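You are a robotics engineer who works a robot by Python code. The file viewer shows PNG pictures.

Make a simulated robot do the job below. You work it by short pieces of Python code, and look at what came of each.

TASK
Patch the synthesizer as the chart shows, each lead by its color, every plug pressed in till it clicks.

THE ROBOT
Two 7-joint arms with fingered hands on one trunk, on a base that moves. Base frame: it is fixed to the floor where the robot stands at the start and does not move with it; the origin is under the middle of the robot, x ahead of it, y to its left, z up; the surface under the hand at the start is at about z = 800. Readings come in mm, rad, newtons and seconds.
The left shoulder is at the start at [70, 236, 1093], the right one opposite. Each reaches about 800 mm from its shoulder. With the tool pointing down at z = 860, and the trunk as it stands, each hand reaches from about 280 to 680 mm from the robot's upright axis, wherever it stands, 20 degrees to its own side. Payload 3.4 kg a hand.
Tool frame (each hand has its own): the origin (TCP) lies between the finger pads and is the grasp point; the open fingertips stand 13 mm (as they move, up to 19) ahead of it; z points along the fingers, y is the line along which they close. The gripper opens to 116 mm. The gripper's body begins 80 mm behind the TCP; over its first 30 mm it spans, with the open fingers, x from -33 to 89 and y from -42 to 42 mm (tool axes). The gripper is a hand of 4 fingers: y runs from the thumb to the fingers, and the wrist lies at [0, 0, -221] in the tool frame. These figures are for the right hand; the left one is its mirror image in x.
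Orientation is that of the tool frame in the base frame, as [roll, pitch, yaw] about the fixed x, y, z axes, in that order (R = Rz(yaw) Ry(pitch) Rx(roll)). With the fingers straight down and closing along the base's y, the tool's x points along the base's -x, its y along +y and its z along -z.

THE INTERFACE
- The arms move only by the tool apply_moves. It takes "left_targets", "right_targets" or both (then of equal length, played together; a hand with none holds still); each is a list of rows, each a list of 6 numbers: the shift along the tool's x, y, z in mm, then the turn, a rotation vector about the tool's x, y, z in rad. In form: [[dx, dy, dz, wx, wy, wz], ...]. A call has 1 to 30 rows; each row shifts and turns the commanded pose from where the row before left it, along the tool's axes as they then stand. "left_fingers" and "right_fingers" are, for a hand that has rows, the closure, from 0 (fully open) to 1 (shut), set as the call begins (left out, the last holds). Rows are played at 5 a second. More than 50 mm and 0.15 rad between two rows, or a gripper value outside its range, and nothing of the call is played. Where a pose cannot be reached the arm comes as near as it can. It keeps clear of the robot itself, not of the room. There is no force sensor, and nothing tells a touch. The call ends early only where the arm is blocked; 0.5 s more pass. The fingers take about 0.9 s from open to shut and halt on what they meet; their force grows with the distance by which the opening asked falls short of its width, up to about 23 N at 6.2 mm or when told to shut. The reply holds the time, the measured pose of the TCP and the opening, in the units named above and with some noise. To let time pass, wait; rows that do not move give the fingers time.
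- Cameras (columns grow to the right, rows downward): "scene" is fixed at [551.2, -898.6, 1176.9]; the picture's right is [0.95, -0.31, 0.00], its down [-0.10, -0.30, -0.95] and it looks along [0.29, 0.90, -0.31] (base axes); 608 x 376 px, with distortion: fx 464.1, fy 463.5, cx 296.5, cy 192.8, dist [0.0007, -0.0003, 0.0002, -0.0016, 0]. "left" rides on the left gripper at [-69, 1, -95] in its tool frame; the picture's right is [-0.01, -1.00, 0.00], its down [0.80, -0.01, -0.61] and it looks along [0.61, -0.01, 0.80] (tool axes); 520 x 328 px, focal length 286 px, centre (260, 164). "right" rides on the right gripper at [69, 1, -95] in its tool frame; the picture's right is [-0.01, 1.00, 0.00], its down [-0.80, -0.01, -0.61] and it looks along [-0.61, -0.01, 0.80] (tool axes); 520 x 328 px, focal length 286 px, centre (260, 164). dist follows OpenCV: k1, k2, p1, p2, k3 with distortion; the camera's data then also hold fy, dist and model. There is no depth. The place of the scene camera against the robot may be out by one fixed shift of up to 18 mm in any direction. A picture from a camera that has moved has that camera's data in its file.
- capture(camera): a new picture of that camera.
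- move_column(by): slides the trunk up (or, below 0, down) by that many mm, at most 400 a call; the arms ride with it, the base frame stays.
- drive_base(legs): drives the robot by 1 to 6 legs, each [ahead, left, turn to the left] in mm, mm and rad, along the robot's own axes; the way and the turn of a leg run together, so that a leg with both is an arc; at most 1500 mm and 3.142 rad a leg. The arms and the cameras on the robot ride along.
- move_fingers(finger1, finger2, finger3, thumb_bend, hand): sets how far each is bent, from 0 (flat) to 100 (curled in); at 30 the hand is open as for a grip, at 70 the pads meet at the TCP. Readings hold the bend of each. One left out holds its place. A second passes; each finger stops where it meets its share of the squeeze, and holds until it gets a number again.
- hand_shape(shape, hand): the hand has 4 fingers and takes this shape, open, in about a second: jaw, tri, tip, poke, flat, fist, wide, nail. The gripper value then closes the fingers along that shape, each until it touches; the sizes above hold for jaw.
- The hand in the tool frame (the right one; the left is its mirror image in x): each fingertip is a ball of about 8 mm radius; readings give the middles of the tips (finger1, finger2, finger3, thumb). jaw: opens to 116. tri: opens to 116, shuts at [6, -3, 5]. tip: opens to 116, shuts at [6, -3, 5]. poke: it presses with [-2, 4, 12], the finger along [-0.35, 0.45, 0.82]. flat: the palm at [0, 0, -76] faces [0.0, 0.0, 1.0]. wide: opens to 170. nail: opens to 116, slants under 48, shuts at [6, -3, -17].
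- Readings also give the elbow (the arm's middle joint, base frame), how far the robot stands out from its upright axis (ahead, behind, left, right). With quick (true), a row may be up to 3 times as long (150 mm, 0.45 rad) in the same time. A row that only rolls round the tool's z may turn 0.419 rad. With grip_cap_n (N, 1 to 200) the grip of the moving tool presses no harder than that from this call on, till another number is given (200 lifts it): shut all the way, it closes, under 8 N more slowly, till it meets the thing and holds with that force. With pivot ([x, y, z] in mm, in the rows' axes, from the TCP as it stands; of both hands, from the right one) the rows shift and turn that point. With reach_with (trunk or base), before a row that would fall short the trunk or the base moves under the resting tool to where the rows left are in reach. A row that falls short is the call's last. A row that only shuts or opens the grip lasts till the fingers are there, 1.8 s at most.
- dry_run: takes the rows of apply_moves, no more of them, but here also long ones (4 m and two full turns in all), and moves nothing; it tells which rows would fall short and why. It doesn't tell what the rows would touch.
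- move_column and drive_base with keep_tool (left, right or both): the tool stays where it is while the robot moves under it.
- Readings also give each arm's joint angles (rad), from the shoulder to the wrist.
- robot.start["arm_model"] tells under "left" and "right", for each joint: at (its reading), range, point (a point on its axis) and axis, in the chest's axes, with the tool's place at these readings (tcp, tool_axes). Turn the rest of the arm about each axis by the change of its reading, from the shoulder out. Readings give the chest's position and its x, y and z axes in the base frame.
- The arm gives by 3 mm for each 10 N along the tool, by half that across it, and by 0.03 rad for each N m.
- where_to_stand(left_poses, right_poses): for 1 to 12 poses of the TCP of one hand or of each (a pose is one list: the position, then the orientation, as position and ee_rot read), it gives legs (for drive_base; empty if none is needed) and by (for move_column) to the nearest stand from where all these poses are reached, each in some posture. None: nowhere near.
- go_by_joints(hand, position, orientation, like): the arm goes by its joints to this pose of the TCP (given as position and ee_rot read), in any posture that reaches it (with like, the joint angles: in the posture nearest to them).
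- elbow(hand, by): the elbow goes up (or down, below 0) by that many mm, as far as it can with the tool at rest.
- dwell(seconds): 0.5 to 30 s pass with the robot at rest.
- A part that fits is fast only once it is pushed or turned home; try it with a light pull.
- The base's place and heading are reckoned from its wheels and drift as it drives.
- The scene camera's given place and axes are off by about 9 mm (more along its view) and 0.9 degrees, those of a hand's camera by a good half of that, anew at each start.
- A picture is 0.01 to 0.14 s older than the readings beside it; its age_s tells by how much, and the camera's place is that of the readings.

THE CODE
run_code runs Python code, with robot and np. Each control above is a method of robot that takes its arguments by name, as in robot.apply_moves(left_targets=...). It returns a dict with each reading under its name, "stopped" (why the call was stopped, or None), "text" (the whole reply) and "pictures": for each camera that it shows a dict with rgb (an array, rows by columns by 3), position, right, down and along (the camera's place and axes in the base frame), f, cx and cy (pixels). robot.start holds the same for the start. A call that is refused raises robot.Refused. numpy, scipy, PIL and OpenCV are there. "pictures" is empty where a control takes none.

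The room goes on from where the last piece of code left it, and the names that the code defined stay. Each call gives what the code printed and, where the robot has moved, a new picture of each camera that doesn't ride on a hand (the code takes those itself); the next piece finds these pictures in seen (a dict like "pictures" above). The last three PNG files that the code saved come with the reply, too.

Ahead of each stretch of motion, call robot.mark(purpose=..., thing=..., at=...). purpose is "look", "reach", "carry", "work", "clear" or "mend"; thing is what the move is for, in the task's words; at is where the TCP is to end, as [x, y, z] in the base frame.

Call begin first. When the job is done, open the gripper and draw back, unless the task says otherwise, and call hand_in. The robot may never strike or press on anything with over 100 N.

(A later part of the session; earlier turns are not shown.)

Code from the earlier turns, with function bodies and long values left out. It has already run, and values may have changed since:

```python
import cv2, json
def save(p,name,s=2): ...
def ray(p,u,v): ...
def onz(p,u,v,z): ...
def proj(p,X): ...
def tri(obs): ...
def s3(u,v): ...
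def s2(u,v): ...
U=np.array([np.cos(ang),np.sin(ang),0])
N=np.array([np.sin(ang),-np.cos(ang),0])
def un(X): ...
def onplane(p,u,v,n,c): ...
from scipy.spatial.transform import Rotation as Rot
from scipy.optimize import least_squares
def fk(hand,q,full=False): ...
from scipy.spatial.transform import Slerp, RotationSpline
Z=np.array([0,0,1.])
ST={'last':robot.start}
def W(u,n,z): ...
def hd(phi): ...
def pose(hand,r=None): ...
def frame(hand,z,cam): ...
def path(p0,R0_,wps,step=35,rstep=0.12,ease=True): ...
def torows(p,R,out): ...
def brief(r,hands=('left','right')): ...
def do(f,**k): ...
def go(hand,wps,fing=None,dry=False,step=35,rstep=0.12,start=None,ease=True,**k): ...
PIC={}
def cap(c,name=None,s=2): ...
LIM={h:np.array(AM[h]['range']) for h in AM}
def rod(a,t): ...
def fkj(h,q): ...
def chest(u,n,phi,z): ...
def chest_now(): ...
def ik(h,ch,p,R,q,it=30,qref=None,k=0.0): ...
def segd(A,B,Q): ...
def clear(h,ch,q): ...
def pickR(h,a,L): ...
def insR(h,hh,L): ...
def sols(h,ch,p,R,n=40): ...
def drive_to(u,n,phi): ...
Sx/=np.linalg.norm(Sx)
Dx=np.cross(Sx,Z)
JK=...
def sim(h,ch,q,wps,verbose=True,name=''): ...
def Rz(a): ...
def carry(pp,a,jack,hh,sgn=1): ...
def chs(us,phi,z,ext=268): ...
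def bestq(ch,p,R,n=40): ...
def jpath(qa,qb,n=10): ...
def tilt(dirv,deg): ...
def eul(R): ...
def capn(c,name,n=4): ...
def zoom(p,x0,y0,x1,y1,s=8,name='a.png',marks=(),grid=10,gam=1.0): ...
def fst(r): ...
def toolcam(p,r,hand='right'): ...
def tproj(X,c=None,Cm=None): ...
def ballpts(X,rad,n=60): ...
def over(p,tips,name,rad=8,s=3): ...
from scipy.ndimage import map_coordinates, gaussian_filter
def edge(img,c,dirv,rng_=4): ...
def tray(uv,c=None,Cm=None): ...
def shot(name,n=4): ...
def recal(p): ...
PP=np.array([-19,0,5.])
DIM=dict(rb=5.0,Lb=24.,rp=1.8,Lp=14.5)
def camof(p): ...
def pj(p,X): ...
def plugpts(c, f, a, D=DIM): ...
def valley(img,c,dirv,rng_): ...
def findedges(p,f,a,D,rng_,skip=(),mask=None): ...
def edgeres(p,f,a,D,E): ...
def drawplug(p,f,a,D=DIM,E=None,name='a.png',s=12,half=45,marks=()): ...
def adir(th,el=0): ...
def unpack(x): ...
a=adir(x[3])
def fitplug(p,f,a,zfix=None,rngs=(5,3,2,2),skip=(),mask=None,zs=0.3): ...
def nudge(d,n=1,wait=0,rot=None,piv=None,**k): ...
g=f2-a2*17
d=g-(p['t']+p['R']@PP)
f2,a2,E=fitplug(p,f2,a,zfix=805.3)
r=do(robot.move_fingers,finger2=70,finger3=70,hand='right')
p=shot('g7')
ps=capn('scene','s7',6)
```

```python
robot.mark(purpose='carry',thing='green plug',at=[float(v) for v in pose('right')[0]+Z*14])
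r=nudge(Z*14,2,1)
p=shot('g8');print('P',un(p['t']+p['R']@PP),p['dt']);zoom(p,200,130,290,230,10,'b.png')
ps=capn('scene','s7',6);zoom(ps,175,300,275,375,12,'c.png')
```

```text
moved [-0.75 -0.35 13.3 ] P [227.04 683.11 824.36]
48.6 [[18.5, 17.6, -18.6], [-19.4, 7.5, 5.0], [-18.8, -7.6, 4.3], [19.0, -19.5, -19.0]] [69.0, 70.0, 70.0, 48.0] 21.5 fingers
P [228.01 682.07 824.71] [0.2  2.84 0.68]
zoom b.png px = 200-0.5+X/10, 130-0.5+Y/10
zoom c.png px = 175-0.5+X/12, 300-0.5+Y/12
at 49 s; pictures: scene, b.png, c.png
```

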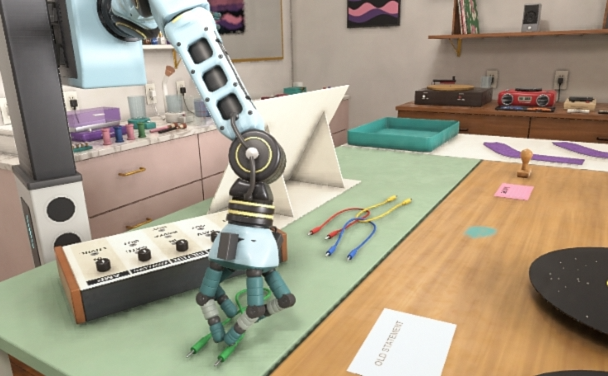

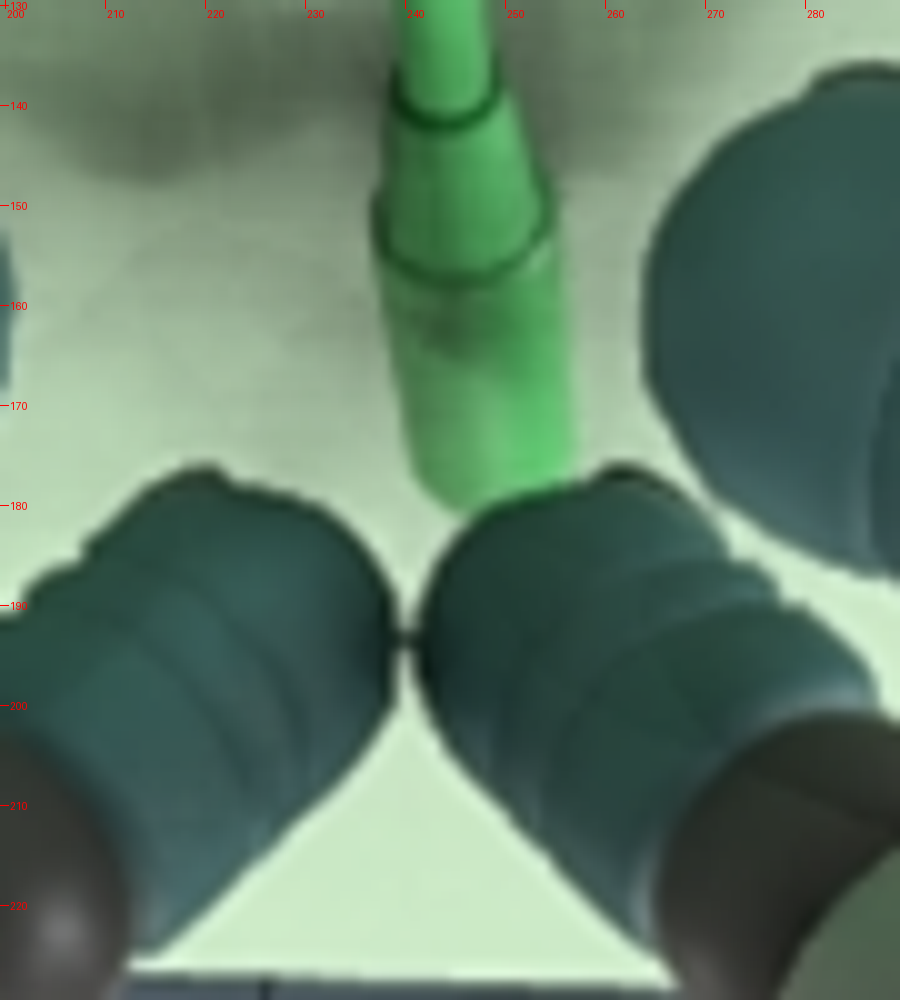

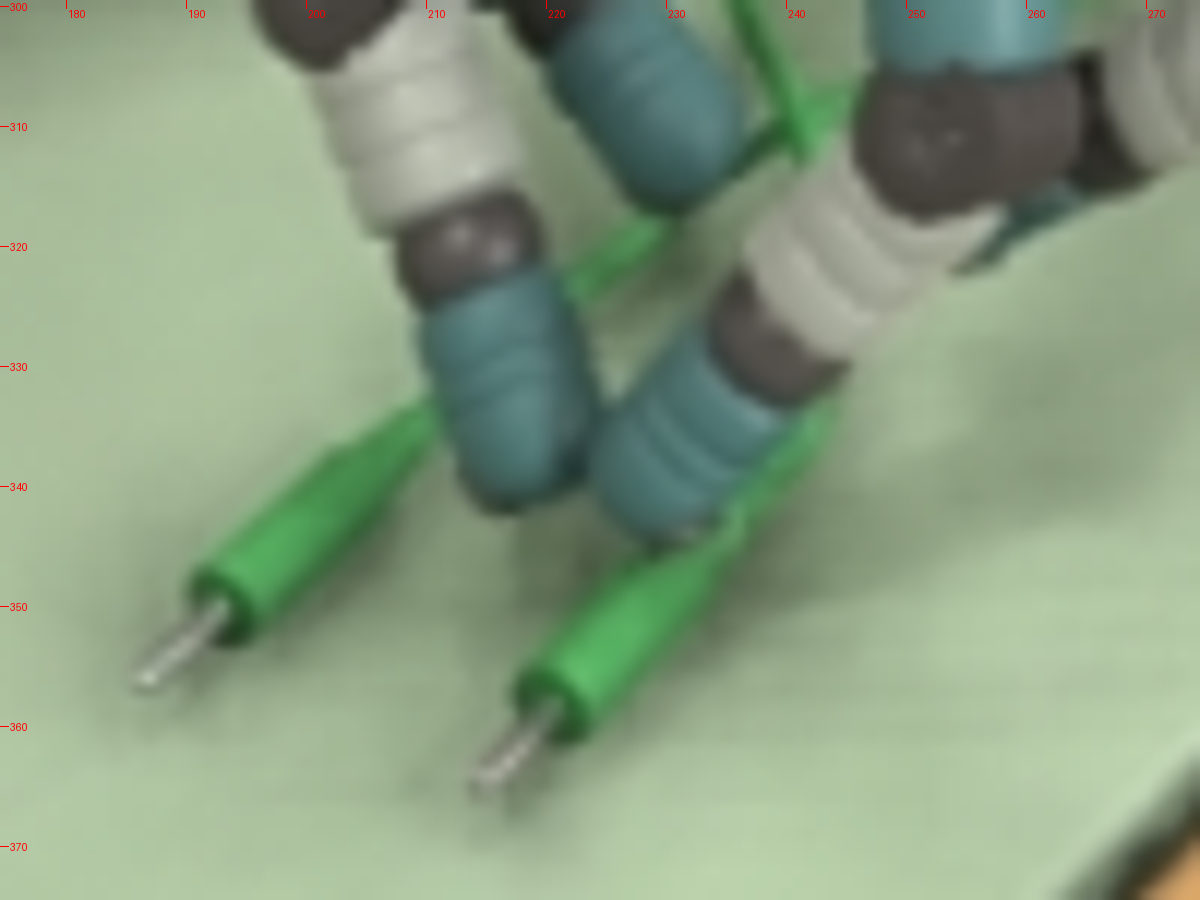

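```python
L=65
def pickA(a,L=65):
    L=np.radians(L);return frame('right',-Z*np.cos(L)+a*np.sin(L),Z)
def insA(b,L=65):   # b: horizontal direction from the jack toward the hand/camera
    L=np.radians(L);return frame('right',-b*np.cos(L)-Z*np.sin(L),b)
def bdir(beta): return np.cos(np.radians(beta))*Sx+np.sin(np.radians(beta))*Dx
def tcp(P,R): return (P-R@PP,R)
def carryA(pp,a,jack,b,zm=905):
    Ra=pickA(a);Rb=insA(b);j=jack+Z*22
    Rm=Slerp([0,1],Rot.from_matrix([Ra,Rb]))(0.5).as_matrix();m=(pp+j)/2;m[2]=zm
    return [tcp(pp+Z*40,Ra),tcp(m,Rm),tcp(j+Z*45,Rb),tcp(j,Rb)]
seq=[('G2',W(228,683,808),adir(np.radians(173)),'level'),('G1',W(222,645,808),adir(np.radians(173)),'envout'),('B1',W(572,658,808),adir(np.radians(173)),'ampin'),('B2',W(578,698,808),adir(np.radians(173)),'fout'),('Y2',W(900,640,808),adir(np.radians(10)),'sweep'),('Y',W(740,620,808),U*.9+N*.44,'wout'),('R2',W(636,626,808),-U,'fin'),('R1',W(632,584,808),-U,'oout')]
def cycle(us,phi,z,beta,seq_,q0_=[0.8,1.7,-1.8,1.3,-1.5,1.2,0.3]):
    ch,b=chs(us,phi,z);print('==',us,phi,z,b,beta)
    q,e=ik('right',ch,*tcp(seq_[0][1],pickA(seq_[0][2])),q0_,60);print(q,round(e,3),clear('right',ch,q));prev=None
    for n,pp,a_,j in seq_:
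        if prev is not None:
            w=carryA(pp,a_,JK[prev],bdir(beta))[::-1][1:]+[tcp(pp,pickA(a_))]
            q=sim('right',ch,q,w,name='>'+n)
        q=sim('right',ch,q,carryA(pp,a_,JK[j],bdir(beta)),name=j);prev=j
cycle(520,70,1245,70,seq[:4])
cycle(650,70,1250,60,seq[2:])
cycle(680,60,1260,60,seq[2:])
```

```text
== 520 70 1245 (538, 8) 70
[ 0.54  1.44 -2.04  1.04 -1.78  1.07  1.1 ] 0.0 (array([193.94, 185.62, 293.16]), array([ 447.67,  510.68, 1186.17]))
level    [ 0.92  2.42 -2.35  1.83 -0.9   0.81 -1.57] elb [ 298.  380. 1346.] clr [214. 200. 251.] margin 0.00 j2 err 0.000
>G1      [-1.07  1.42 -0.24  1.25  1.06 -1.22 -1.95] elb [ 402.  496. 1199.] clr [213. 180. 240.] margin 0.00 j1 err 0.000
envout   [-0.18  2.05 -1.75  1.9   0.28  0.61 -2.27] elb [ 445.  497. 1347.] clr [216. 186. 233.] margin 0.04 j1 err 0.000
>B1      [-1.14  2.14  0.07  1.51 -1.44  1.47  1.33] elb [ 581.  518. 1282.] clr [215.  90.  88.] margin 0.00 j2 err 0.330
ampin    [ 1.02  2.41 -2.34  1.68 -0.91  0.93 -1.59] elb [ 291.  380. 1328.] clr [209.  96.  96.] margin 0.01 j1 err 0.222
>B2      [-1.07  2.07  0.03  1.47 -1.5   1.39  1.25] elb [ 559.  522. 1284.] clr [219. 119. 119.] margin 0.03 j2 err 0.388
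fout     [ 0.72  2.26 -2.02  2.06 -0.93  0.71 -1.16] elb [ 338.  427. 1353.] clr [219. 102.  97.] margin 0.08 j1 err 0.298
== 650 70 1250 (668, 8) 60
[ 0.74  1.26 -1.72  1.13 -1.96  1.63  1.19] 0.0 (array([111.88,  84.67, 150.74]), array([ 631.62,  512.95, 1165.39]))
ampin    [ 1.28  2.44 -2.52  1.21 -0.97  1.09 -2.04] elb [ 401.  363. 1284.] clr [129.  93.  93.] margin 0.01 j2 err 0.000
>B2      [-1.02  1.71 -0.02  1.45 -1.88  1.44  1.22] elb [ 601.  523. 1245.] clr [184. 115. 115.] margin 0.02 j2 err 0.249
fout     [ 0.94  2.38 -2.31  1.81 -1.01  0.84 -1.59] elb [ 430.  389. 1343.] clr [152.  98.  93.] margin 0.04 j2 err 0.181
>Y2      [ 1.9   1.97 -2.51  1.82 -1.01  0.1  -2.54] elb [ 488.  468. 1199.] clr [171.  67.  56.] margin 0.01 j2 err 0.321
sweep    [ 0.78  2.21 -2.3   1.65 -0.68  0.8  -1.82] elb [ 462.  431. 1341.] clr [172.  64.  75.] margin 0.02 j3 err 0.211
>Y       [ 2.08  2.55 -2.57  1.8  -1.13  0.19 -2.77] elb [ 425.  347. 1123.] clr [210.  57.  70.] margin 0.00 j3 err 0.180
wout     [ 0.4   2.08 -1.99  1.71 -0.44  0.73 -1.82] elb [ 513.  470. 1347.] clr [218.  57.  74.] margin 0.00 j2 err 0.143
>R2      [-1.14  2.06 -0.02  1.56 -1.42  1.42  1.42] elb [ 689.  523. 1279.] clr [190.  97.  84.] margin 0.00 j2 err 0.262
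fin      [ 1.    2.24 -2.33  1.48 -0.83  0.98 -1.77] elb [ 441.  418. 1315.] clr [200. 100.  93.] margin 0.01 j1 err 0.154
>R1      [-1.11  2.08 -0.06  1.68 -1.42  1.4   1.52] elb [ 690.  522. 1284.] clr [212.  75.  70.] margin 0.04 j1 err 0.246
oout     [-1.1   0.48  1.08  1.72 -1.89  1.82 -1.24] elb [ 412.  325. 1133.] clr [154.  56.  78.] margin 0.00 j1 err 0.130
== 680 60 1260 (740, -2) 60
[ 0.76  1.14 -1.7   1.03 -2.1   1.61  1.1 ] 0.0 (array([ 97.02,  65.4 , 150.73]), array([ 642.48,  487.75, 1157.35]))
ampin    [ 1.51  2.27 -2.49  0.92 -1.12  1.24 -2.12] elb [ 428.  344. 1247.] clr [115.  78.  93.] margin 0.07 j3 err 0.000
>B2      [ 0.65  0.99 -1.41  0.69 -2.28  1.59  0.88] elb [ 667.  475. 1126.] clr [ 65.  48. 115.] margin 0.14 j2 err 0.000
fout     [ 1.03  2.26 -2.25  1.64 -1.08  0.96 -1.65] elb [ 443.  359. 1325.] clr [86. 68. 93.] margin 0.15 j2 err 0.000
>Y2      [ 1.95  1.89 -2.55  1.84 -1.09  0.15 -2.49] elb [ 498.  436. 1212.] clr [182.  58.  56.] margin 0.02 j3 err 0.381
sweep    [ 0.53  1.99 -2.12  1.47 -0.48  0.82 -2.01] elb [ 500.  432. 1329.] clr [183.  66.  75.] margin 0.00 j3 err 0.285
>Y       [ 2.21  2.49 -2.53  1.63 -0.98  0.51 -2.98] elb [ 459.  313. 1116.] clr [213.  57.  70.] margin 0.02 j7 err 0.171
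wout     [ 0.54  2.   -1.93  1.55 -0.67  0.87 -1.75] elb [ 503.  433. 1332.] clr [220.  58.  68.] margin 0.02 j7 err 0.107
>R2      [-1.15  2.1   0.05  1.59 -1.53  1.41  1.39] elb [ 682.  509. 1291.] clr [223.  97.  84.] margin 0.00 j1 err 0.309
fin      [ 0.89  1.99 -2.27  1.27 -0.68  1.   -1.93] elb [ 479.  418. 1303.] clr [208. 100.  93.] margin 0.00 j1 err 0.188
>R1      [-1.12  2.01  0.08  1.71 -1.62  1.49  1.48] elb [ 659.  509. 1286.] clr [219.  75.  70.] margin 0.03 j1 err 0.290
oout     [ 0.51  1.96 -1.75  1.57 -0.77  0.93 -1.55] elb [ 511.  442. 1327.] clr [219.  78.  78.] margin 0.03 j1 err 0.184
at 49 s; pictures: none, as the robot has not moved
```

```python
PPH={'right':np.array([-19,0,5.]),'left':np.array([19,0,5.])}
def pickH(h,a,L=65):
    L=np.radians(L);return frame(h,-Z*np.cos(L)+a*np.sin(L),Z)
def insH(h,b,L=65):
    L=np.radians(L);return frame(h,-b*np.cos(L)-Z*np.sin(L),b)
def tcpH(h,P,R): return (P-R@PPH[h],R)
def chsH(h,us,phi,z,ext=272):
    a=np.radians(phi);nb=ext-(115*(abs(np.cos(a))+abs(np.sin(a)))+113)
    ub=us-(67*np.sin(a)+(236 if h=='left' else -236)*np.cos(a))
    return chest(ub,nb,phi,z),(round(ub),round(nb))
def carryH(h,pp,a,jack,b,zm=905,L=65):
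    Ra=pickH(h,a,L);Rb=insH(h,b,L);j=jack+Z*22
    Rm=Slerp([0,1],Rot.from_matrix([Ra,Rb]))(0.5).as_matrix();m=(pp+j)/2;m[2]=zm
    return [tcpH(h,pp+Z*40,Ra),tcpH(h,m,Rm),tcpH(h,j+Z*45,Rb),tcpH(h,j,Rb)]
def best(h,ch,p,R,n=30,k=2):
    o=sols(h,ch,p,R,n);o.sort(key=lambda x:-min((x[0]-40)/120,x[1]));return o[:k]
def show(o):
    for x in o: print('     ',round(x[0]),round(x[1],2),x[2],x[3].round())
for h,us,phi,z in [('left',720,-75,1290),('right',700,70,1300)]:
    ch,b=chsH(h,us,phi,z);print('=====',h,us,phi,z,b)
    for n,pp,a_,j in seq[2:]:
        print(n);show(best(h,ch,*tcpH(h,pp,pickH(h,a_)),24))
    for j in ('ampin','fout','oout'):
        print(j);show(best(h,ch,*tcpH(h,JK[j]+Z*22,insH(h,bdir(60))),24))
```

```text
===== left 720 -75 1290 (724, 18)
B1
      101 0.6 [ 0.43  1.34 -1.96  1.08 -1.76 -1.12 -1.26] [ 761.  522. 1204.]
      100 0.68 [ 0.37  1.34 -1.89  1.08 -1.79 -1.11 -1.25] [ 764.  521. 1204.]
B2
      99 0.58 [ 0.39  1.23 -1.98  0.79 -1.78 -1.19 -1.06] [ 753.  513. 1179.]
      79 0.76 [-0.37  1.15 -0.61  0.79  0.61  0.97  2.24] [ 806.  492. 1164.]
Y2
      92 0.68 [ 0.33  1.36 -1.65  1.24 -1.93  1.32  1.35] [ 763.  523. 1209.]
      88 0.61 [-0.04  1.35 -1.18  1.24 -2.04  1.39  1.31] [ 780.  518. 1203.]
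Y
      62 0.31 [ 1.01 -0.09  2.23  1.37  0.37  0.67  0.61] [ 503.  320. 1131.]
      57 0.43 [ 0.83  1.17 -1.97  1.37 -2.06  1.58  1.42] [ 697.  521. 1194.]
R2
      94 0.7 [ 0.14  1.34 -1.81  1.04 -1.86 -1.3  -1.28] [ 782.  516. 1201.]
      94 0.7 [ 0.13  1.34 -1.8   1.04 -1.87 -1.3  -1.28] [ 782.  516. 1201.]
R1
      83 0.44 [ 0.39  1.38 -2.13  1.26  1.38  1.31  1.68] [ 774.  523. 1214.]
      81 0.78 [-0.08  1.4  -1.55  1.26 -1.88 -1.23 -1.44] [ 794.  518. 1217.]
ampin
      120 0.54 [ 0.92  0.47 -0.72  0.58 -1.87  1.46 -0.3 ] [ 541.  423. 1155.]
      151 0.54 [ 1.17  0.57 -1.64  0.58 -1.06  1.25 -0.32] [ 533.  441. 1194.]
fout
      122 0.78 [ 1.19  1.18 -1.78  1.52 -1.18  0.96 -0.06] [ 668.  528. 1236.]
      119 0.86 [ 1.12  1.18 -1.7   1.52 -1.21  0.98 -0.05] [ 671.  528. 1231.]
oout
      124 0.85 [ 0.02  1.37 -0.53  1.53 -1.3   1.15 -0.32] [ 764.  527. 1222.]
      96 0.61 [-0.22  1.11 -0.04  1.53 -1.59  1.4  -0.28] [ 782.  500. 1164.]
===== right 700 70 1300 (718, 12)
B1
      91 0.12 [ 0.95  1.06 -2.45  0.95  1.6  -1.26 -1.93] [ 725.  509. 1196.]
      24 0.27 [-0.17  0.87 -0.19  0.95  0.3  -1.73 -2.26] [ 627.  449. 1119.]
B2
      77 0.29 [ 0.77  0.95 -2.28  0.58  1.66 -1.29 -2.16] [ 730.  491. 1161.]
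      72 0.55 [ 0.56  1.01 -1.69  0.58  1.25 -1.4  -2.18] [ 708.  489. 1154.]
Y2
      85 0.6 [ 0.61  1.27 -1.97  1.15  1.37  0.93  1.8 ] [ 661.  512. 1208.]
      88 0.32 [ 0.79  1.24 -2.24  1.15 -1.66 -0.99 -1.35] [ 676.  515. 1210.]
Y
      66 0.24 [-0.91  0.48  0.5   1.33 -0.29  0.63  2.48] [ 492.  329. 1135.]
      63 0.31 [-0.85  0.39  0.6   1.33 -0.55  0.67  2.63] [ 501.  310. 1118.]
R2
      76 0.42 [ 0.7   1.04 -1.79  0.88 -1.78  1.59  1.23] [ 718.  499. 1173.]
      81 0.24 [ 0.96  0.97 -2.32  0.88 -1.46  1.44  1.24] [ 749.  501. 1186.]
R1
      74 0.32 [ 0.97  1.06 -2.24  1.13 -1.58  1.48  1.42] [ 731.  510. 1200.]
      74 0.4 [ 0.92  1.08 -2.16  1.13  1.52 -1.5  -1.72] [ 725.  510. 1198.]
ampin
      164 0.55 [ 2.42  1.97  1.18  0.7  -2.16 -1.18  0.32] [ 529.  451. 1209.]
      196 0.32 [ 1.97  1.98  2.05  0.7   0.46  1.07 -2.69] [ 509.  443. 1237.]
fout
      156 0.42 [-0.73  1.69 -1.51  1.54 -2.44 -0.71  0.33] [ 610.  516. 1302.]
      158 0.36 [-0.47  1.69 -1.74  1.54 -2.5  -0.69  0.36] [ 604.  514. 1307.]
oout
      149 0.74 [-0.19  1.83 -1.61  1.51  0.03  0.7  -2.1 ] [ 614.  514. 1342.]
      148 0.66 [-0.49  1.83 -1.39  1.51  0.19  0.71 -2.21] [ 631.  520. 1337.]
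at 49 s; pictures: none, as the robot has not moved
```

```python
def ik2(h,ch,p,R,q,kn=0.04):
    # min-norm step with a push away from the joint limits
    lo,hi=LIM[h].T;m=0.45
    g=np.clip((lo+m-q)/m,0,1)-np.clip((q-hi+m)/m,0,1)
    X,T,pts,J=fkj(h,q);nv=np.linalg.svd(J)[2][-1]
    q=q+nv*np.clip((nv@g)*0.25,-0.12,0.12)
    return ik(h,ch,p,R,q)
def sim2(h,ch,q,wps,name='',verbose=True):
    X,T,_,_=fkj(h,q);p=ch[0]+ch[1]@X;R=ch[1]@T
    cm=np.ones(3)*999;mm=9;em=0;jm=0
    for p1,R1 in path(p,R,wps,step=20,rstep=0.08,ease=False):
        q,e=ik2(h,ch,p1,R1,q);c,el=clear(h,ch,q);cm=np.minimum(cm,c);em=max(em,e)
        m=np.minimum(q-LIM[h][:,0],LIM[h][:,1]-q)
        if m.min()<mm: mm=m.min();jm=m.argmin()+1
    if verbose: print('%-8s'%name,q,'elb',el.round(),'clr',cm.round(),'margin %.2f j%d err %.3f'%(mm,jm,em))
    return q
ch=chest_now();h='right';LL=62
pp,a_=seq[0][1],seq[0][2]
for q0_ in ([0.7,1.6,-2.0,1.1,-1.78,1.07,1.1],[0.7,1.6,-2.0,1.1,1.4,-1.07,-2.0]):
    q1,e=ik(h,ch,*tcpH(h,pp,pickH(h,a_,LL)),q0_);print('pick',q1,e)
    for beta in (30,60,90,150,-150,-100,-60):
        w=carryH(h,pp,a_,JK['level'],bdir(beta),L=LL)
        q=sim2(h,ch,q1,w,'b%d'%beta)
        if beta in(60,-100): sim2(h,ch,q,w[::-1][1:]+[tcpH(h,pp,pickH(h,a_,LL))],'   back')
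```

```text
pick [ 0.6   1.49 -2.1   1.09 -1.76  1.03  1.09] 4.196932962727967e-07
b30      [ 0.38  2.18 -2.05  2.07 -1.12  0.49 -1.7 ] elb [ 379.  458. 1364.] clr [224. 210. 242.] margin 0.16 j2 err 0.000
b60      [ 0.71  2.26 -2.29  1.86 -0.76  0.71 -1.73] elb [ 332.  426. 1351.] clr [223. 209. 257.] margin 0.05 j2 err 0.000
   back  [-0.66  1.46 -0.67  1.09 -1.94  1.13  1.06] elb [ 417.  503. 1193.] clr [216. 203. 257.] margin 0.10 j1 err 0.000
b90      [ 0.88  2.33 -2.48  1.69 -0.45  0.84 -1.65] elb [ 306.  401. 1339.] clr [224. 210. 265.] margin 0.01 j2 err 0.000
b150     [ 0.8   2.46 -2.57  1.8   0.12  0.75 -1.26] elb [ 303.  374. 1368.] clr [224. 209. 272.] margin 0.00 j3 err 0.174
b-150    [-0.4   1.43 -2.21  1.99 -1.2  -1.64  1.6 ] elb [ 391.  492. 1195.] clr [223. 209. 268.] margin 0.01 j2 err 0.000
b-100    [-0.13  1.6  -2.26  2.34  2.39  1.46 -1.09] elb [ 408.  504. 1232.] clr [224. 209. 249.] margin 0.03 j2 err 0.280
   back  [-0.66  1.46 -0.66  1.09  1.21 -1.13 -2.08] elb [ 417.  503. 1193.] clr [216. 206. 249.] margin 0.04 j4 err 0.000
b-60     [ 0.34  1.97 -2.36  2.49 -0.24 -1.    2.15] elb [ 385.  481. 1321.] clr [224. 210. 220.] margin 0.01 j3 err 0.312
pick [ 0.6   1.49 -2.1   1.09  1.38 -1.03 -2.05] 2.5310107834522485e-07
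b30      [-0.4   2.07 -1.59  2.07 -0.02  0.27 -2.58] elb [ 471.  506. 1342.] clr [224. 210. 242.] margin 0.00 j7 err 0.000
b60      [-0.51  1.96 -1.65  1.86  0.53  0.64 -2.68] elb [ 463.  513. 1313.] clr [223. 209. 257.] margin 0.02 j7 err 0.000
   back  [-0.66  1.46 -0.67  1.09  1.21 -1.13 -2.08] elb [ 417.  503. 1193.] clr [216. 198. 257.] margin 0.03 j1 err 0.000
b90      [-0.36  1.82 -1.93  1.69  0.76  0.95 -2.48] elb [ 432.  511. 1287.] clr [224. 210. 266.] margin 0.10 j7 err 0.000
b150     [ 0.68  2.57 -2.42  2.33  1.68 -0.07 -2.8 ] elb [ 317.  357. 1401.] clr [224. 209. 269.] margin 0.00 j2 err 0.510
b-150    [-0.4   1.43 -2.22  1.99  1.94  1.64 -1.54] elb [ 392.  492. 1195.] clr [223. 209. 268.] margin 0.01 j2 err 0.000
b-100    [-0.1   1.6  -2.28  2.34 -0.75 -1.46  2.05] elb [ 408.  504. 1232.] clr [224. 210. 249.] margin 0.00 j2 err 0.000
   back  [-0.66  1.46 -0.66  1.09 -1.94  1.13  1.06] elb [ 417.  503. 1193.] clr [216. 206. 249.] margin 0.04 j4 err 0.000
b-60     [ 0.58  2.11 -2.54  2.49 -0.21 -0.97  1.96] elb [ 353.  453. 1336.] clr [224. 210. 221.] margin 0.00 j3 err 0.086
at 49 s; pictures: none, as the robot has not moved
```

```python
HP=np.array([[-19,20,16],[-19,-20,16],[19,20,-6],[19,-20,-6],[19,70,-48],[19,-70,-48],[-19,52,-35],[-19,-52,-35],[89,20,-85],[89,-10,-85],[89,0,-115],[-47,0,-82],[-47,0,-115],[-33,42,-80],[-33,-42,-80],[33,42,-80],[33,-42,-80]],float)
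G8=PIC['g8'];f2,a2,E=fitplug(G8,f2+W(0,2.5,0),a,zfix=804.3,skip=('tip','front'),rngs=(6,4,2,2));drawplug(G8,f2,a2,DIM,E,'a.png',10)
t,R=pose('right');q0=np.array(ST['last']['right_joint angles'])
ql,e=ik('right',ch,t+Z*70+U*20,R,q0)
LL=62;Rg=pickA(a2,LL);hov=tcp(f2-a2*25+Z*75,Rg)
qh,e=ik('right',ch,*hov,[0.8,1.8,-2.1,1.2,-1.76,1.03,1.09]);print(ql,qh,e)
Xa=ch[0]+ch[1]@fkj('right',ql)[0]
for s_ in np.linspace(0,1,11):
    qq=ql+(qh-ql)*s_;X,T,pts,J=fkj('right',qq);X=ch[0]+ch[1]@X;T=ch[1]@T;H=X+HP@T.T
    print(round(s_,1),un(X).round(),un(T[:,2]),'low',un(H[H[:,2].argmin()]).round(),'min n',(H@N).min().round(),round(segd(Xa,hov[0],X[None])))
```

```text
fit [208.22 687.34 802.35] 171.2 rms 0.35 {'sideA': 14, 'sideB': 14, 'shoulder': 17}
[ 0.85  2.11 -1.96  1.43  1.77 -0.79  0.4 ] [ 0.73  1.79 -1.99  1.39 -2.    1.2   1.07] 3.0103755799483555e-06
0.0 [266. 681. 892.] [-0.37  0.05 -0.93] low [246. 703. 884.] min n 607.0 0
0.1 [265. 744. 900.] [-0.41  0.33 -0.85] low [274. 718. 893.] min n 660.0 63
0.2 [299. 792. 905.] [-0.3   0.55 -0.78] low [297. 765. 895.] min n 681.0 117
0.3 [352. 811. 899.] [-0.09  0.63 -0.77] low [340. 787. 889.] min n 675.0 156
0.4 [403. 796. 879.] [ 0.11  0.57 -0.81] low [382. 778. 872.] min n 657.0 179
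0.5 [432. 754. 851.] [ 0.2   0.39 -0.9 ] low [424. 784. 844.] min n 635.0 186
0.6 [427. 701. 824.] [ 0.15  0.16 -0.98] low [427. 730. 812.] min n 609.0 176
0.7 [388. 655. 810.] [-0.06 -0.04 -1.  ] low [393. 682. 792.] min n 588.0 149
0.8 [328. 634. 816.] [-0.36 -0.12 -0.92] low [333. 657. 794.] min n 568.0 108
0.9 [267. 645. 846.] [-0.67 -0.06 -0.74] low [269. 665. 821.] min n 577.0 58
1.0 [229. 684. 896.] [-0.87  0.13 -0.47] low [226. 705. 872.] min n 610.0 0
at 49 s; pictures: a.png
```

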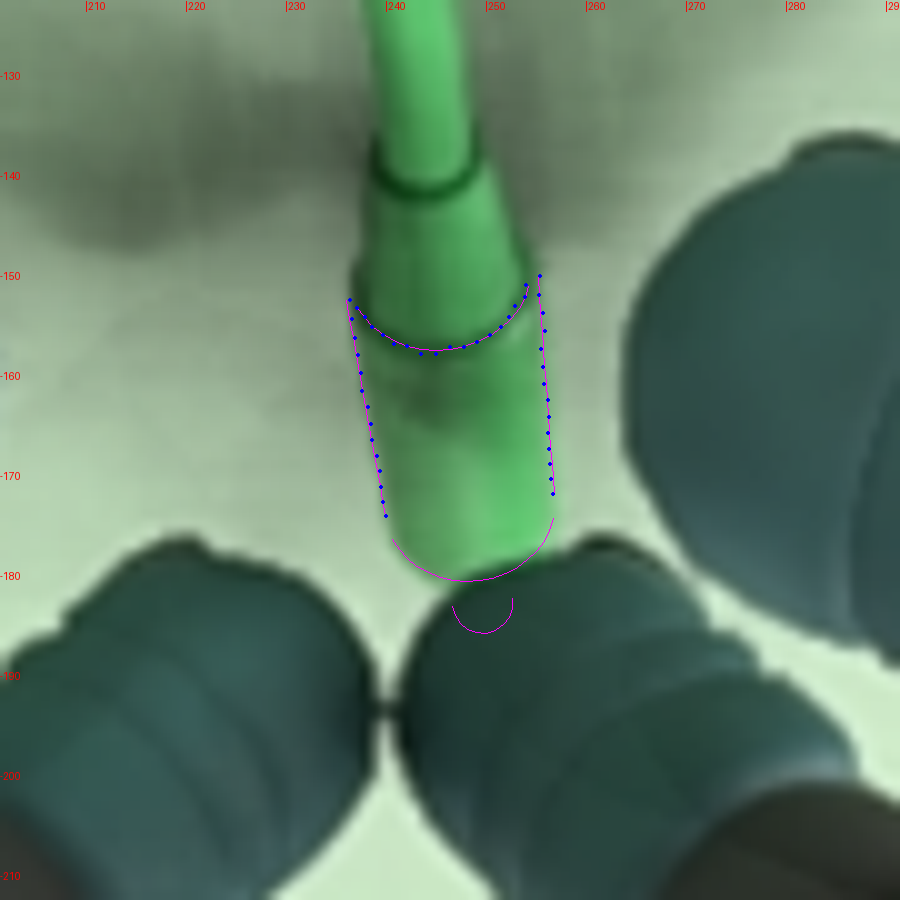

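```python
def jcheck(qa,qb,verbose=True):
    Xa=ch[0]+ch[1]@fkj('right',qa)[0];Xb=ch[0]+ch[1]@fkj('right',qb)[0];lo=9999;dv=0
    for s_ in np.linspace(0,1,11):
        qq=qa+(qb-qa)*s_;X,T,pts,J=fkj('right',qq);X=ch[0]+ch[1]@X;T=ch[1]@T;H=X+HP@T.T;lo=min(lo,X[2]);dv=max(dv,segd(Xa,Xb,X[None]))
        if verbose: print(round(s_,1),un(X).round(),un(T[:,2]),'low',un(H[H[:,2].argmin()]).round(),'min n',(H@N).min().round(),clear('right',ch,qq)[0].round())
    print('ends',Xa[2].round(),Xb[2].round(),'lowest',lo.round(),'dev',round(dv))
pl=t+Z*85+U*25+N*10
ql,e=ik('right',ch,pl,R,q0)
for L_,dz in [(25,90),(35,100),(45,120)]:
    hov=tcp(f2-a2*70+Z*dz,pickA(a2,L_))
    qh,e=ik('right',ch,*hov,[0.8,1.9,-2.0,1.4,-1.5,0.9,0.7]);print(L_,ql,qh,e);jcheck(ql,qh,L_==35)
```

```text
25 [ 0.85  2.12 -1.91  1.41  1.78 -0.85  0.37] [ 0.85  2.15 -1.93  1.48 -1.49  0.83  0.46] 4.106066172485837e-06
ends 907.0 905.0 lowest 889.0 dev 173
35 [ 0.85  2.12 -1.91  1.41  1.78 -0.85  0.37] [ 0.76  2.11 -1.85  1.56 -1.7   0.94  0.7 ] 5.2561405089248485e-06
0.0 [271. 691. 907.] [-0.37  0.05 -0.93] low [251. 713. 899.] min n 617.0 [290. 307. 328.]
0.1 [262. 749. 924.] [-0.43  0.32 -0.85] low [272. 723. 916.] min n 665.0 [290. 304. 324.]
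0.2 [283. 798. 941.] [-0.35  0.55 -0.76] low [282. 771. 931.] min n 691.0 [290. 301. 319.]
0.3 [324. 826. 952.] [-0.19  0.68 -0.71] low [313. 802. 940.] min n 692.0 [290. 298. 315.]
0.4 [372. 829. 950.] [ 0.01  0.71 -0.71] low [352. 811. 940.] min n 685.0 [290. 295. 311.]
0.5 [410. 807. 935.] [ 0.17  0.62 -0.77] low [423. 784. 927.] min n 673.0 [290. 292. 307.]
0.6 [427. 769. 914.] [ 0.23  0.46 -0.86] low [431. 742. 907.] min n 660.0 [290. 289. 302.]
0.7 [416. 726. 893.] [ 0.16  0.27 -0.95] low [445. 724. 880.] min n 643.0 [290. 286. 297.]
0.8 [378. 691. 882.] [-0.02  0.12 -0.99] low [401. 680. 864.] min n 613.0 [290. 282. 293.]
0.9 [323. 674. 888.] [-0.29  0.05 -0.96] low [337. 656. 866.] min n 600.0 [290. 279. 289.]
1.0 [265. 679. 917.] [-0.57  0.09 -0.82] low [274. 697. 893.] min n 608.0 [290. 276. 285.]
ends 907.0 917.0 lowest 882.0 dev 184
45 [ 0.85  2.12 -1.91  1.41  1.78 -0.85  0.37] [ 0.68  2.09 -1.75  1.63 -1.84  1.1   0.86] 4.487562543791375e-05
ends 907.0 939.0 lowest 880.0 dev 199
at 49 s; pictures: none, as the robot has not moved
```

```python
Rg=pickA(a2,LL);fin_=tcp(f2-a2*24+Z*32,Rg)
robot.mark(purpose='mend',thing='green plug',at=[float(v) for v in fin_[0]])
r=do(robot.move_fingers,finger2=62,finger3=62,hand='right');fst(r)
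r=go('right',[(pl,R)])
hov=tcp(f2-a2*70+Z*100,pickA(a2,35))
qh,e=ik('right',ch,*hov,[0.8,2.05,-1.9,1.5,-1.7,0.9,0.7])
r=do(robot.go_by_joints,hand='right',position=[float(v) for v in hov[0]],orientation=eul(hov[1]),like=[float(v) for v in qh]);brief(r,('right',))
p=shot('g9');save(p,'a.png')
if r['right_joint angles'][5]>0:
    r=go('right',[fin_],step=25);fst(r)
    p=shot('g10');save(p,'b.png')
```

```text
49.4 [[18.5, 17.6, -18.6], [-19.1, 19.5, 4.9], [-19.0, -19.5, 5.4], [19.0, -19.5, -19.0]] [69.0, 62.0, 62.0, 48.0] 21.5 fingers
t 50.8 stopped None base [419.8, 331.5, 0.342] chest [418.5, 328.5, 1244.6]
right p [ 646.5 -364.1  907.4] un [273.29 689.81 907.4 ] gap 21.5 q [0.862, 2.131, -1.915, 1.421, 1.761, -0.852, 0.379] elb un [ 345.04  453.12 1316.3 ]
 err [0.98 1.84 0.5 ] [-0.2   0.03  0.1 ]
t 54.5 stopped None base [419.8, 331.5, 0.342] chest [418.2, 327.8, 1245.6]
right p [ 632.7 -361.   917.4] un [264.52 678.72 917.4 ] gap 21.1 q [0.763, 2.119, -1.855, 1.564, -1.695, 0.93, 0.696] elb un [ 352.22  455.21 1325.  ]
t 56.0 stopped None base [419.8, 331.5, 0.342] chest [418.6, 327.9, 1245.6]
right p [ 607.9 -388.   852.4] un [228.25 684.1  852.4 ] gap 21.1 q [0.593, 1.611, -2.005, 1.234, -1.888, 1.082, 1.112] elb un [ 428.98  513.12 1225.  ]
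 err [ 0.42  0.7  -1.08] [-0.08  0.24  0.18]
56.0 [[18.5, 17.6, -18.6], [-19.1, 19.5, 4.9], [-19.0, -19.5, 5.4], [19.0, -19.5, -19.0]] [69.0, 62.0, 62.0, 48.0] 21.1 fingers
at 56 s; pictures: scene, a.png, b.png
```

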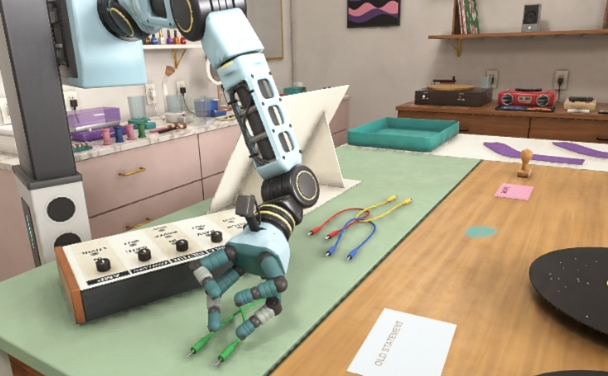

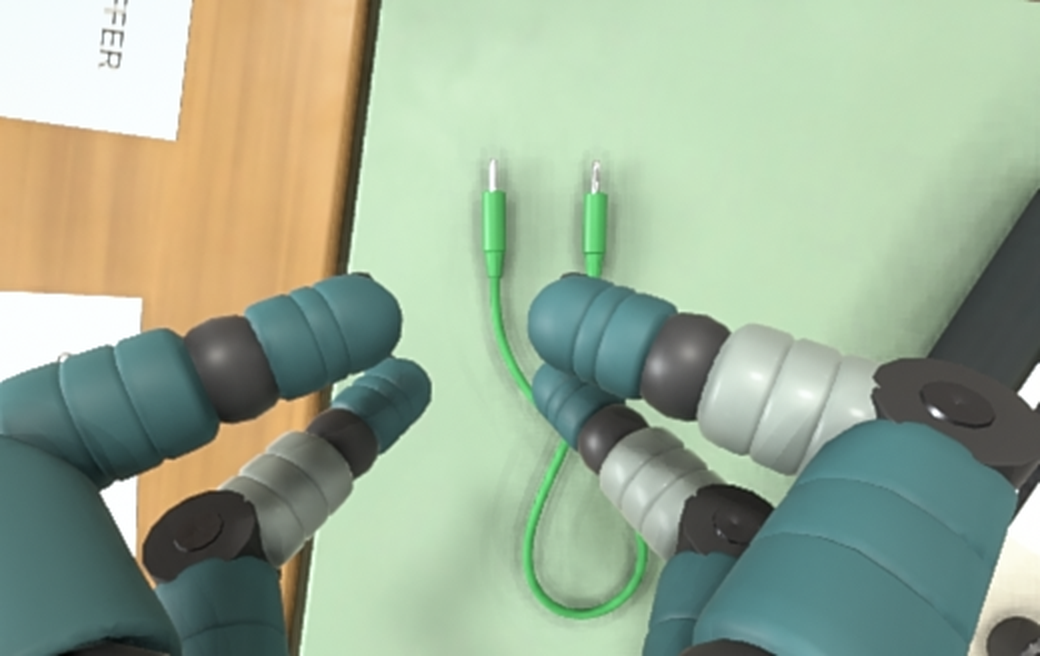

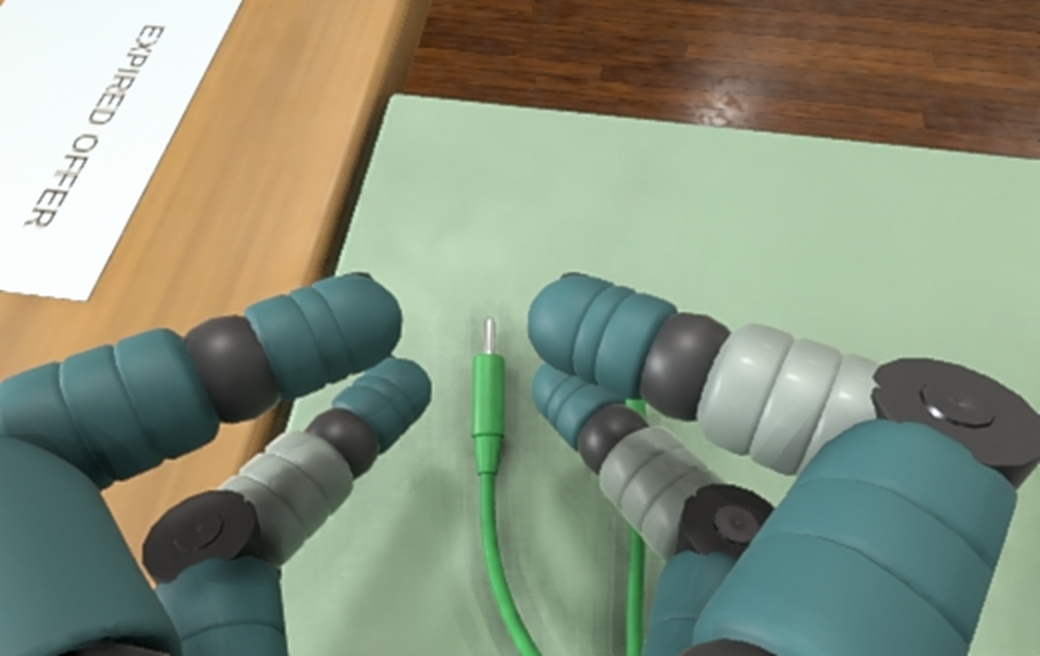

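```python
G9,G10=PIC['g9'],PIC['g10']
print(un(onz(G9,246.7,96,804.3)),un(onz(G10,244,178,804.3)),tri([(G9,246.7,96),(G10,244,178),(G8,*pj(G8,f2))]))
f0=tri([(G9,246.7,96),(G10,244,178),(G8,*pj(G8,f2))])[0]
views=[(G8,('tip','front')),(G9,()),(G10,())]
x=np.r_[f0,np.radians(172),0,5,25,1.8,14.5,np.zeros(9)]
for it in range(5):
    f,a,D=unpack(x);Es=[findedges(p,f+x[9+3*i:12+3*i],a,D,4 if it<2 else 2,sk) for i,(p,sk) in enumerate(views)]
    def rs(x):
        f,a,D=unpack(x);return np.concatenate([edgeres(p,f+x[9+3*i:12+3*i],a,D,Es[i])/0.4 for i,(p,sk) in enumerate(views)]+[x[9:]/0.7,[x[4]/0.003]])
    x=least_squares(rs,x,loss='soft_l1').x
print(un(x[:3]),np.degrees(x[3:5]),x[5:],np.std(rs(x))*0.4)
f,a,D=unpack(x);drawplug(G10,f+x[15:18],a,D,Es[2],'a.png',10)
```

```text
[213.37 686.39 804.3 ] [212.7  686.55 804.3 ] (array([ 597.84, -399.32,  805.17]), [array([-0.2, -0.3]), array([-0.2,  0.4]), array([-0.6,  0.1])])
[214.39 686.07 806.45] [171.25   0.03] [ 4.46 23.49 -1.47 13.05  1.52  0.4   0.38 -0.66 -0.39 -0.75 -0.16 -0.    0.18] 0.40866312621155976
at 56 s; pictures: a.png
```

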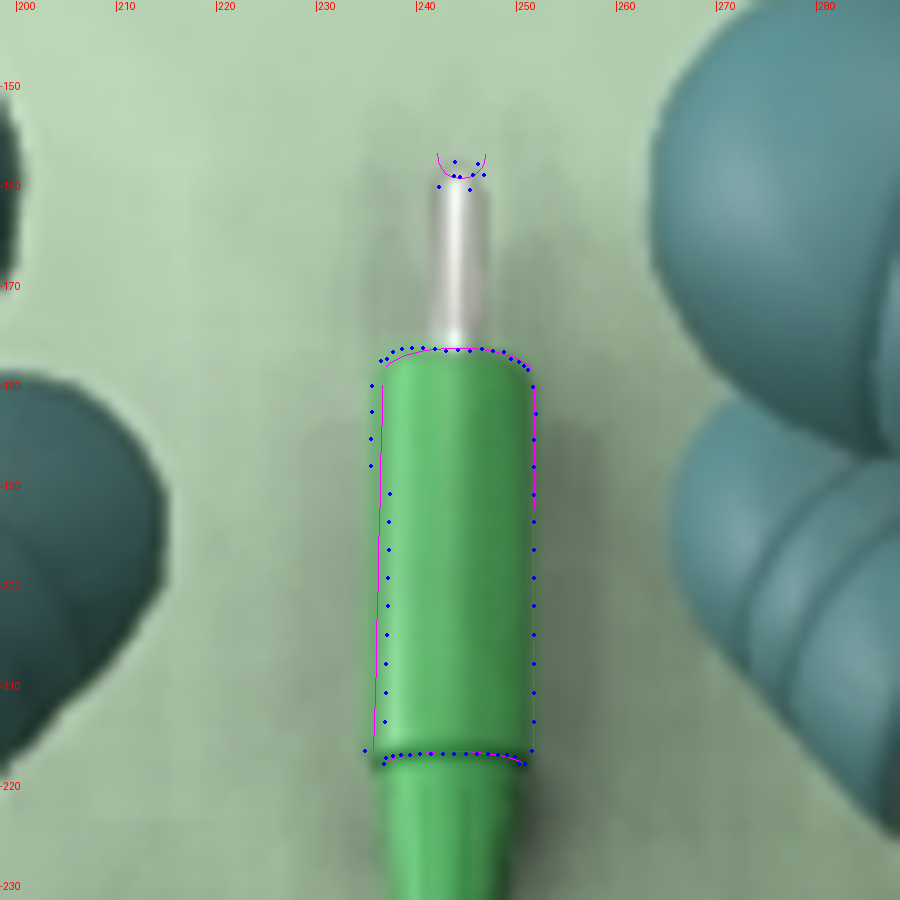

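```python
def edge(img,c,dirv,rng_=4):
    t=np.arange(-rng_,rng_+.01,0.25);P_=c[None]+t[:,None]*dirv[None]
    v=np.stack([map_coordinates(img[...,k],[P_[:,1],P_[:,0]],order=1) for k in range(3)],-1)
    if EM['chroma']:
        l=np.log(v+12);v=(l-l.mean(1,keepdims=True))*200+l.mean(1,keepdims=True)*EM['w']
    g=np.linalg.norm(np.gradient(gaussian_filter(v,(2,0)),axis=0),axis=1);i=g.argmax()
    if i<2 or i>len(t)-3: return None,0
    w=g[i-2:i+3];return c+dirv*(t[i-2:i+3]@w/w.sum()),g[i]
EM={'chroma':True,'w':50}
views=[(G8,('tip','front')),(G9,('tip',)),(G10,('tip',))]
x=np.r_[f0,np.radians(172),0,5,25,1.8,14.5,np.zeros(9)]
for it in range(5):
    f,a,D=unpack(x);Es=[findedges(p,f+x[9+3*i:12+3*i],a,D,4 if it<2 else 2,sk) for i,(p,sk) in enumerate(views)]
    x=least_squares(rs,x,loss='soft_l1').x
print(un(x[:3]),np.degrees(x[3:5]),x[5:],np.std(rs(x))*0.4)
f,a,D=unpack(x);f=f+x[15:18];drawplug(G10,f,a,D,Es[2],'a.png',10)
def tipshift(p,ref):
    o=[]
    for (x0,y0,x1,y1) in [(170,195,205,228),(278,195,315,228)]:
        A=cv2.cvtColor(ref['rgb'],cv2.COLOR_RGB2GRAY).astype(np.float32);B=cv2.cvtColor(p['rgb'],cv2.COLOR_RGB2GRAY).astype(np.float32)
        m=np.zeros(A.shape,np.uint8);m[y0:y1,x0:x1]=1;Wm=np.eye(2,3,dtype=np.float32)
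        try: _,Wm=cv2.findTransformECC(A,B,Wm,cv2.MOTION_TRANSLATION,(3,100,1e-5),m,3);o.append(Wm[:,2].round(2))
        except Exception as ex: o.append(None)
    return o
a=adir(x[3]);Rg=pickA(a,LL);g=f-a*17.5;g[2]=809.3;tg=tcp(g,Rg)
robot.mark(purpose='reach',thing='green plug',at=[float(v) for v in tg[0]])
r=go('right',[(tg[0]+Z*8,Rg),tg],step=10,start=(G10['t'],G10['R']));fst(r)
p=shot('g11');print('P',un(p['t']+p['R']@PP),p['dt'],tipshift(p,G10),tipshift(G9,G10));zoom(p,170,120,320,240,7,'b.png')
ps=capn('scene','s7',6);zoom(ps,175,280,295,375,10,'c.png')
```

```text
[213.57 686.73 805.26] [171.1    0.01] [     4.64     23.56  35729.42 -55049.24     -0.34     -0.61     -0.45      0.11      0.04      0.17      0.21      0.52      0.22] 0.22379964275317554
t 57.3 stopped None base [419.8, 331.5, 0.342] chest [418.7, 327.9, 1245.6]
right p [ 606.8 -388.7  830.3] un [226.96 683.95 830.3 ] gap 21.1 q [0.548, 1.51, -2.037, 1.131, -1.826, 1.025, 1.126] elb un [ 440.    512.39 1201.3 ]
 err [-0.26  0.42  1.88] [-0.19 -0.14 -0.1 ]
57.3 [[18.5, 17.6, -18.6], [-19.1, 19.5, 4.9], [-19.0, -19.5, 5.4], [19.0, -19.5, -19.0]] [69.0, 62.0, 62.0, 48.0] 21.1 fingers
P [231.36 683.41 810.79] [ 0.03 -0.14 -0.76] [array([1.31, 0.51], dtype=float32), array([ 1.99, -2.46], dtype=float32)] [array([-0.79,  0.  ], dtype=float32), array([-0.3 , -0.29], dtype=float32)]
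zoom b.png px = 170-0.5+X/7, 120-0.5+Y/7
zoom c.png px = 175-0.5+X/10, 280-0.5+Y/10
at 57 s; pictures: scene, a.png, b.png, c.png
```

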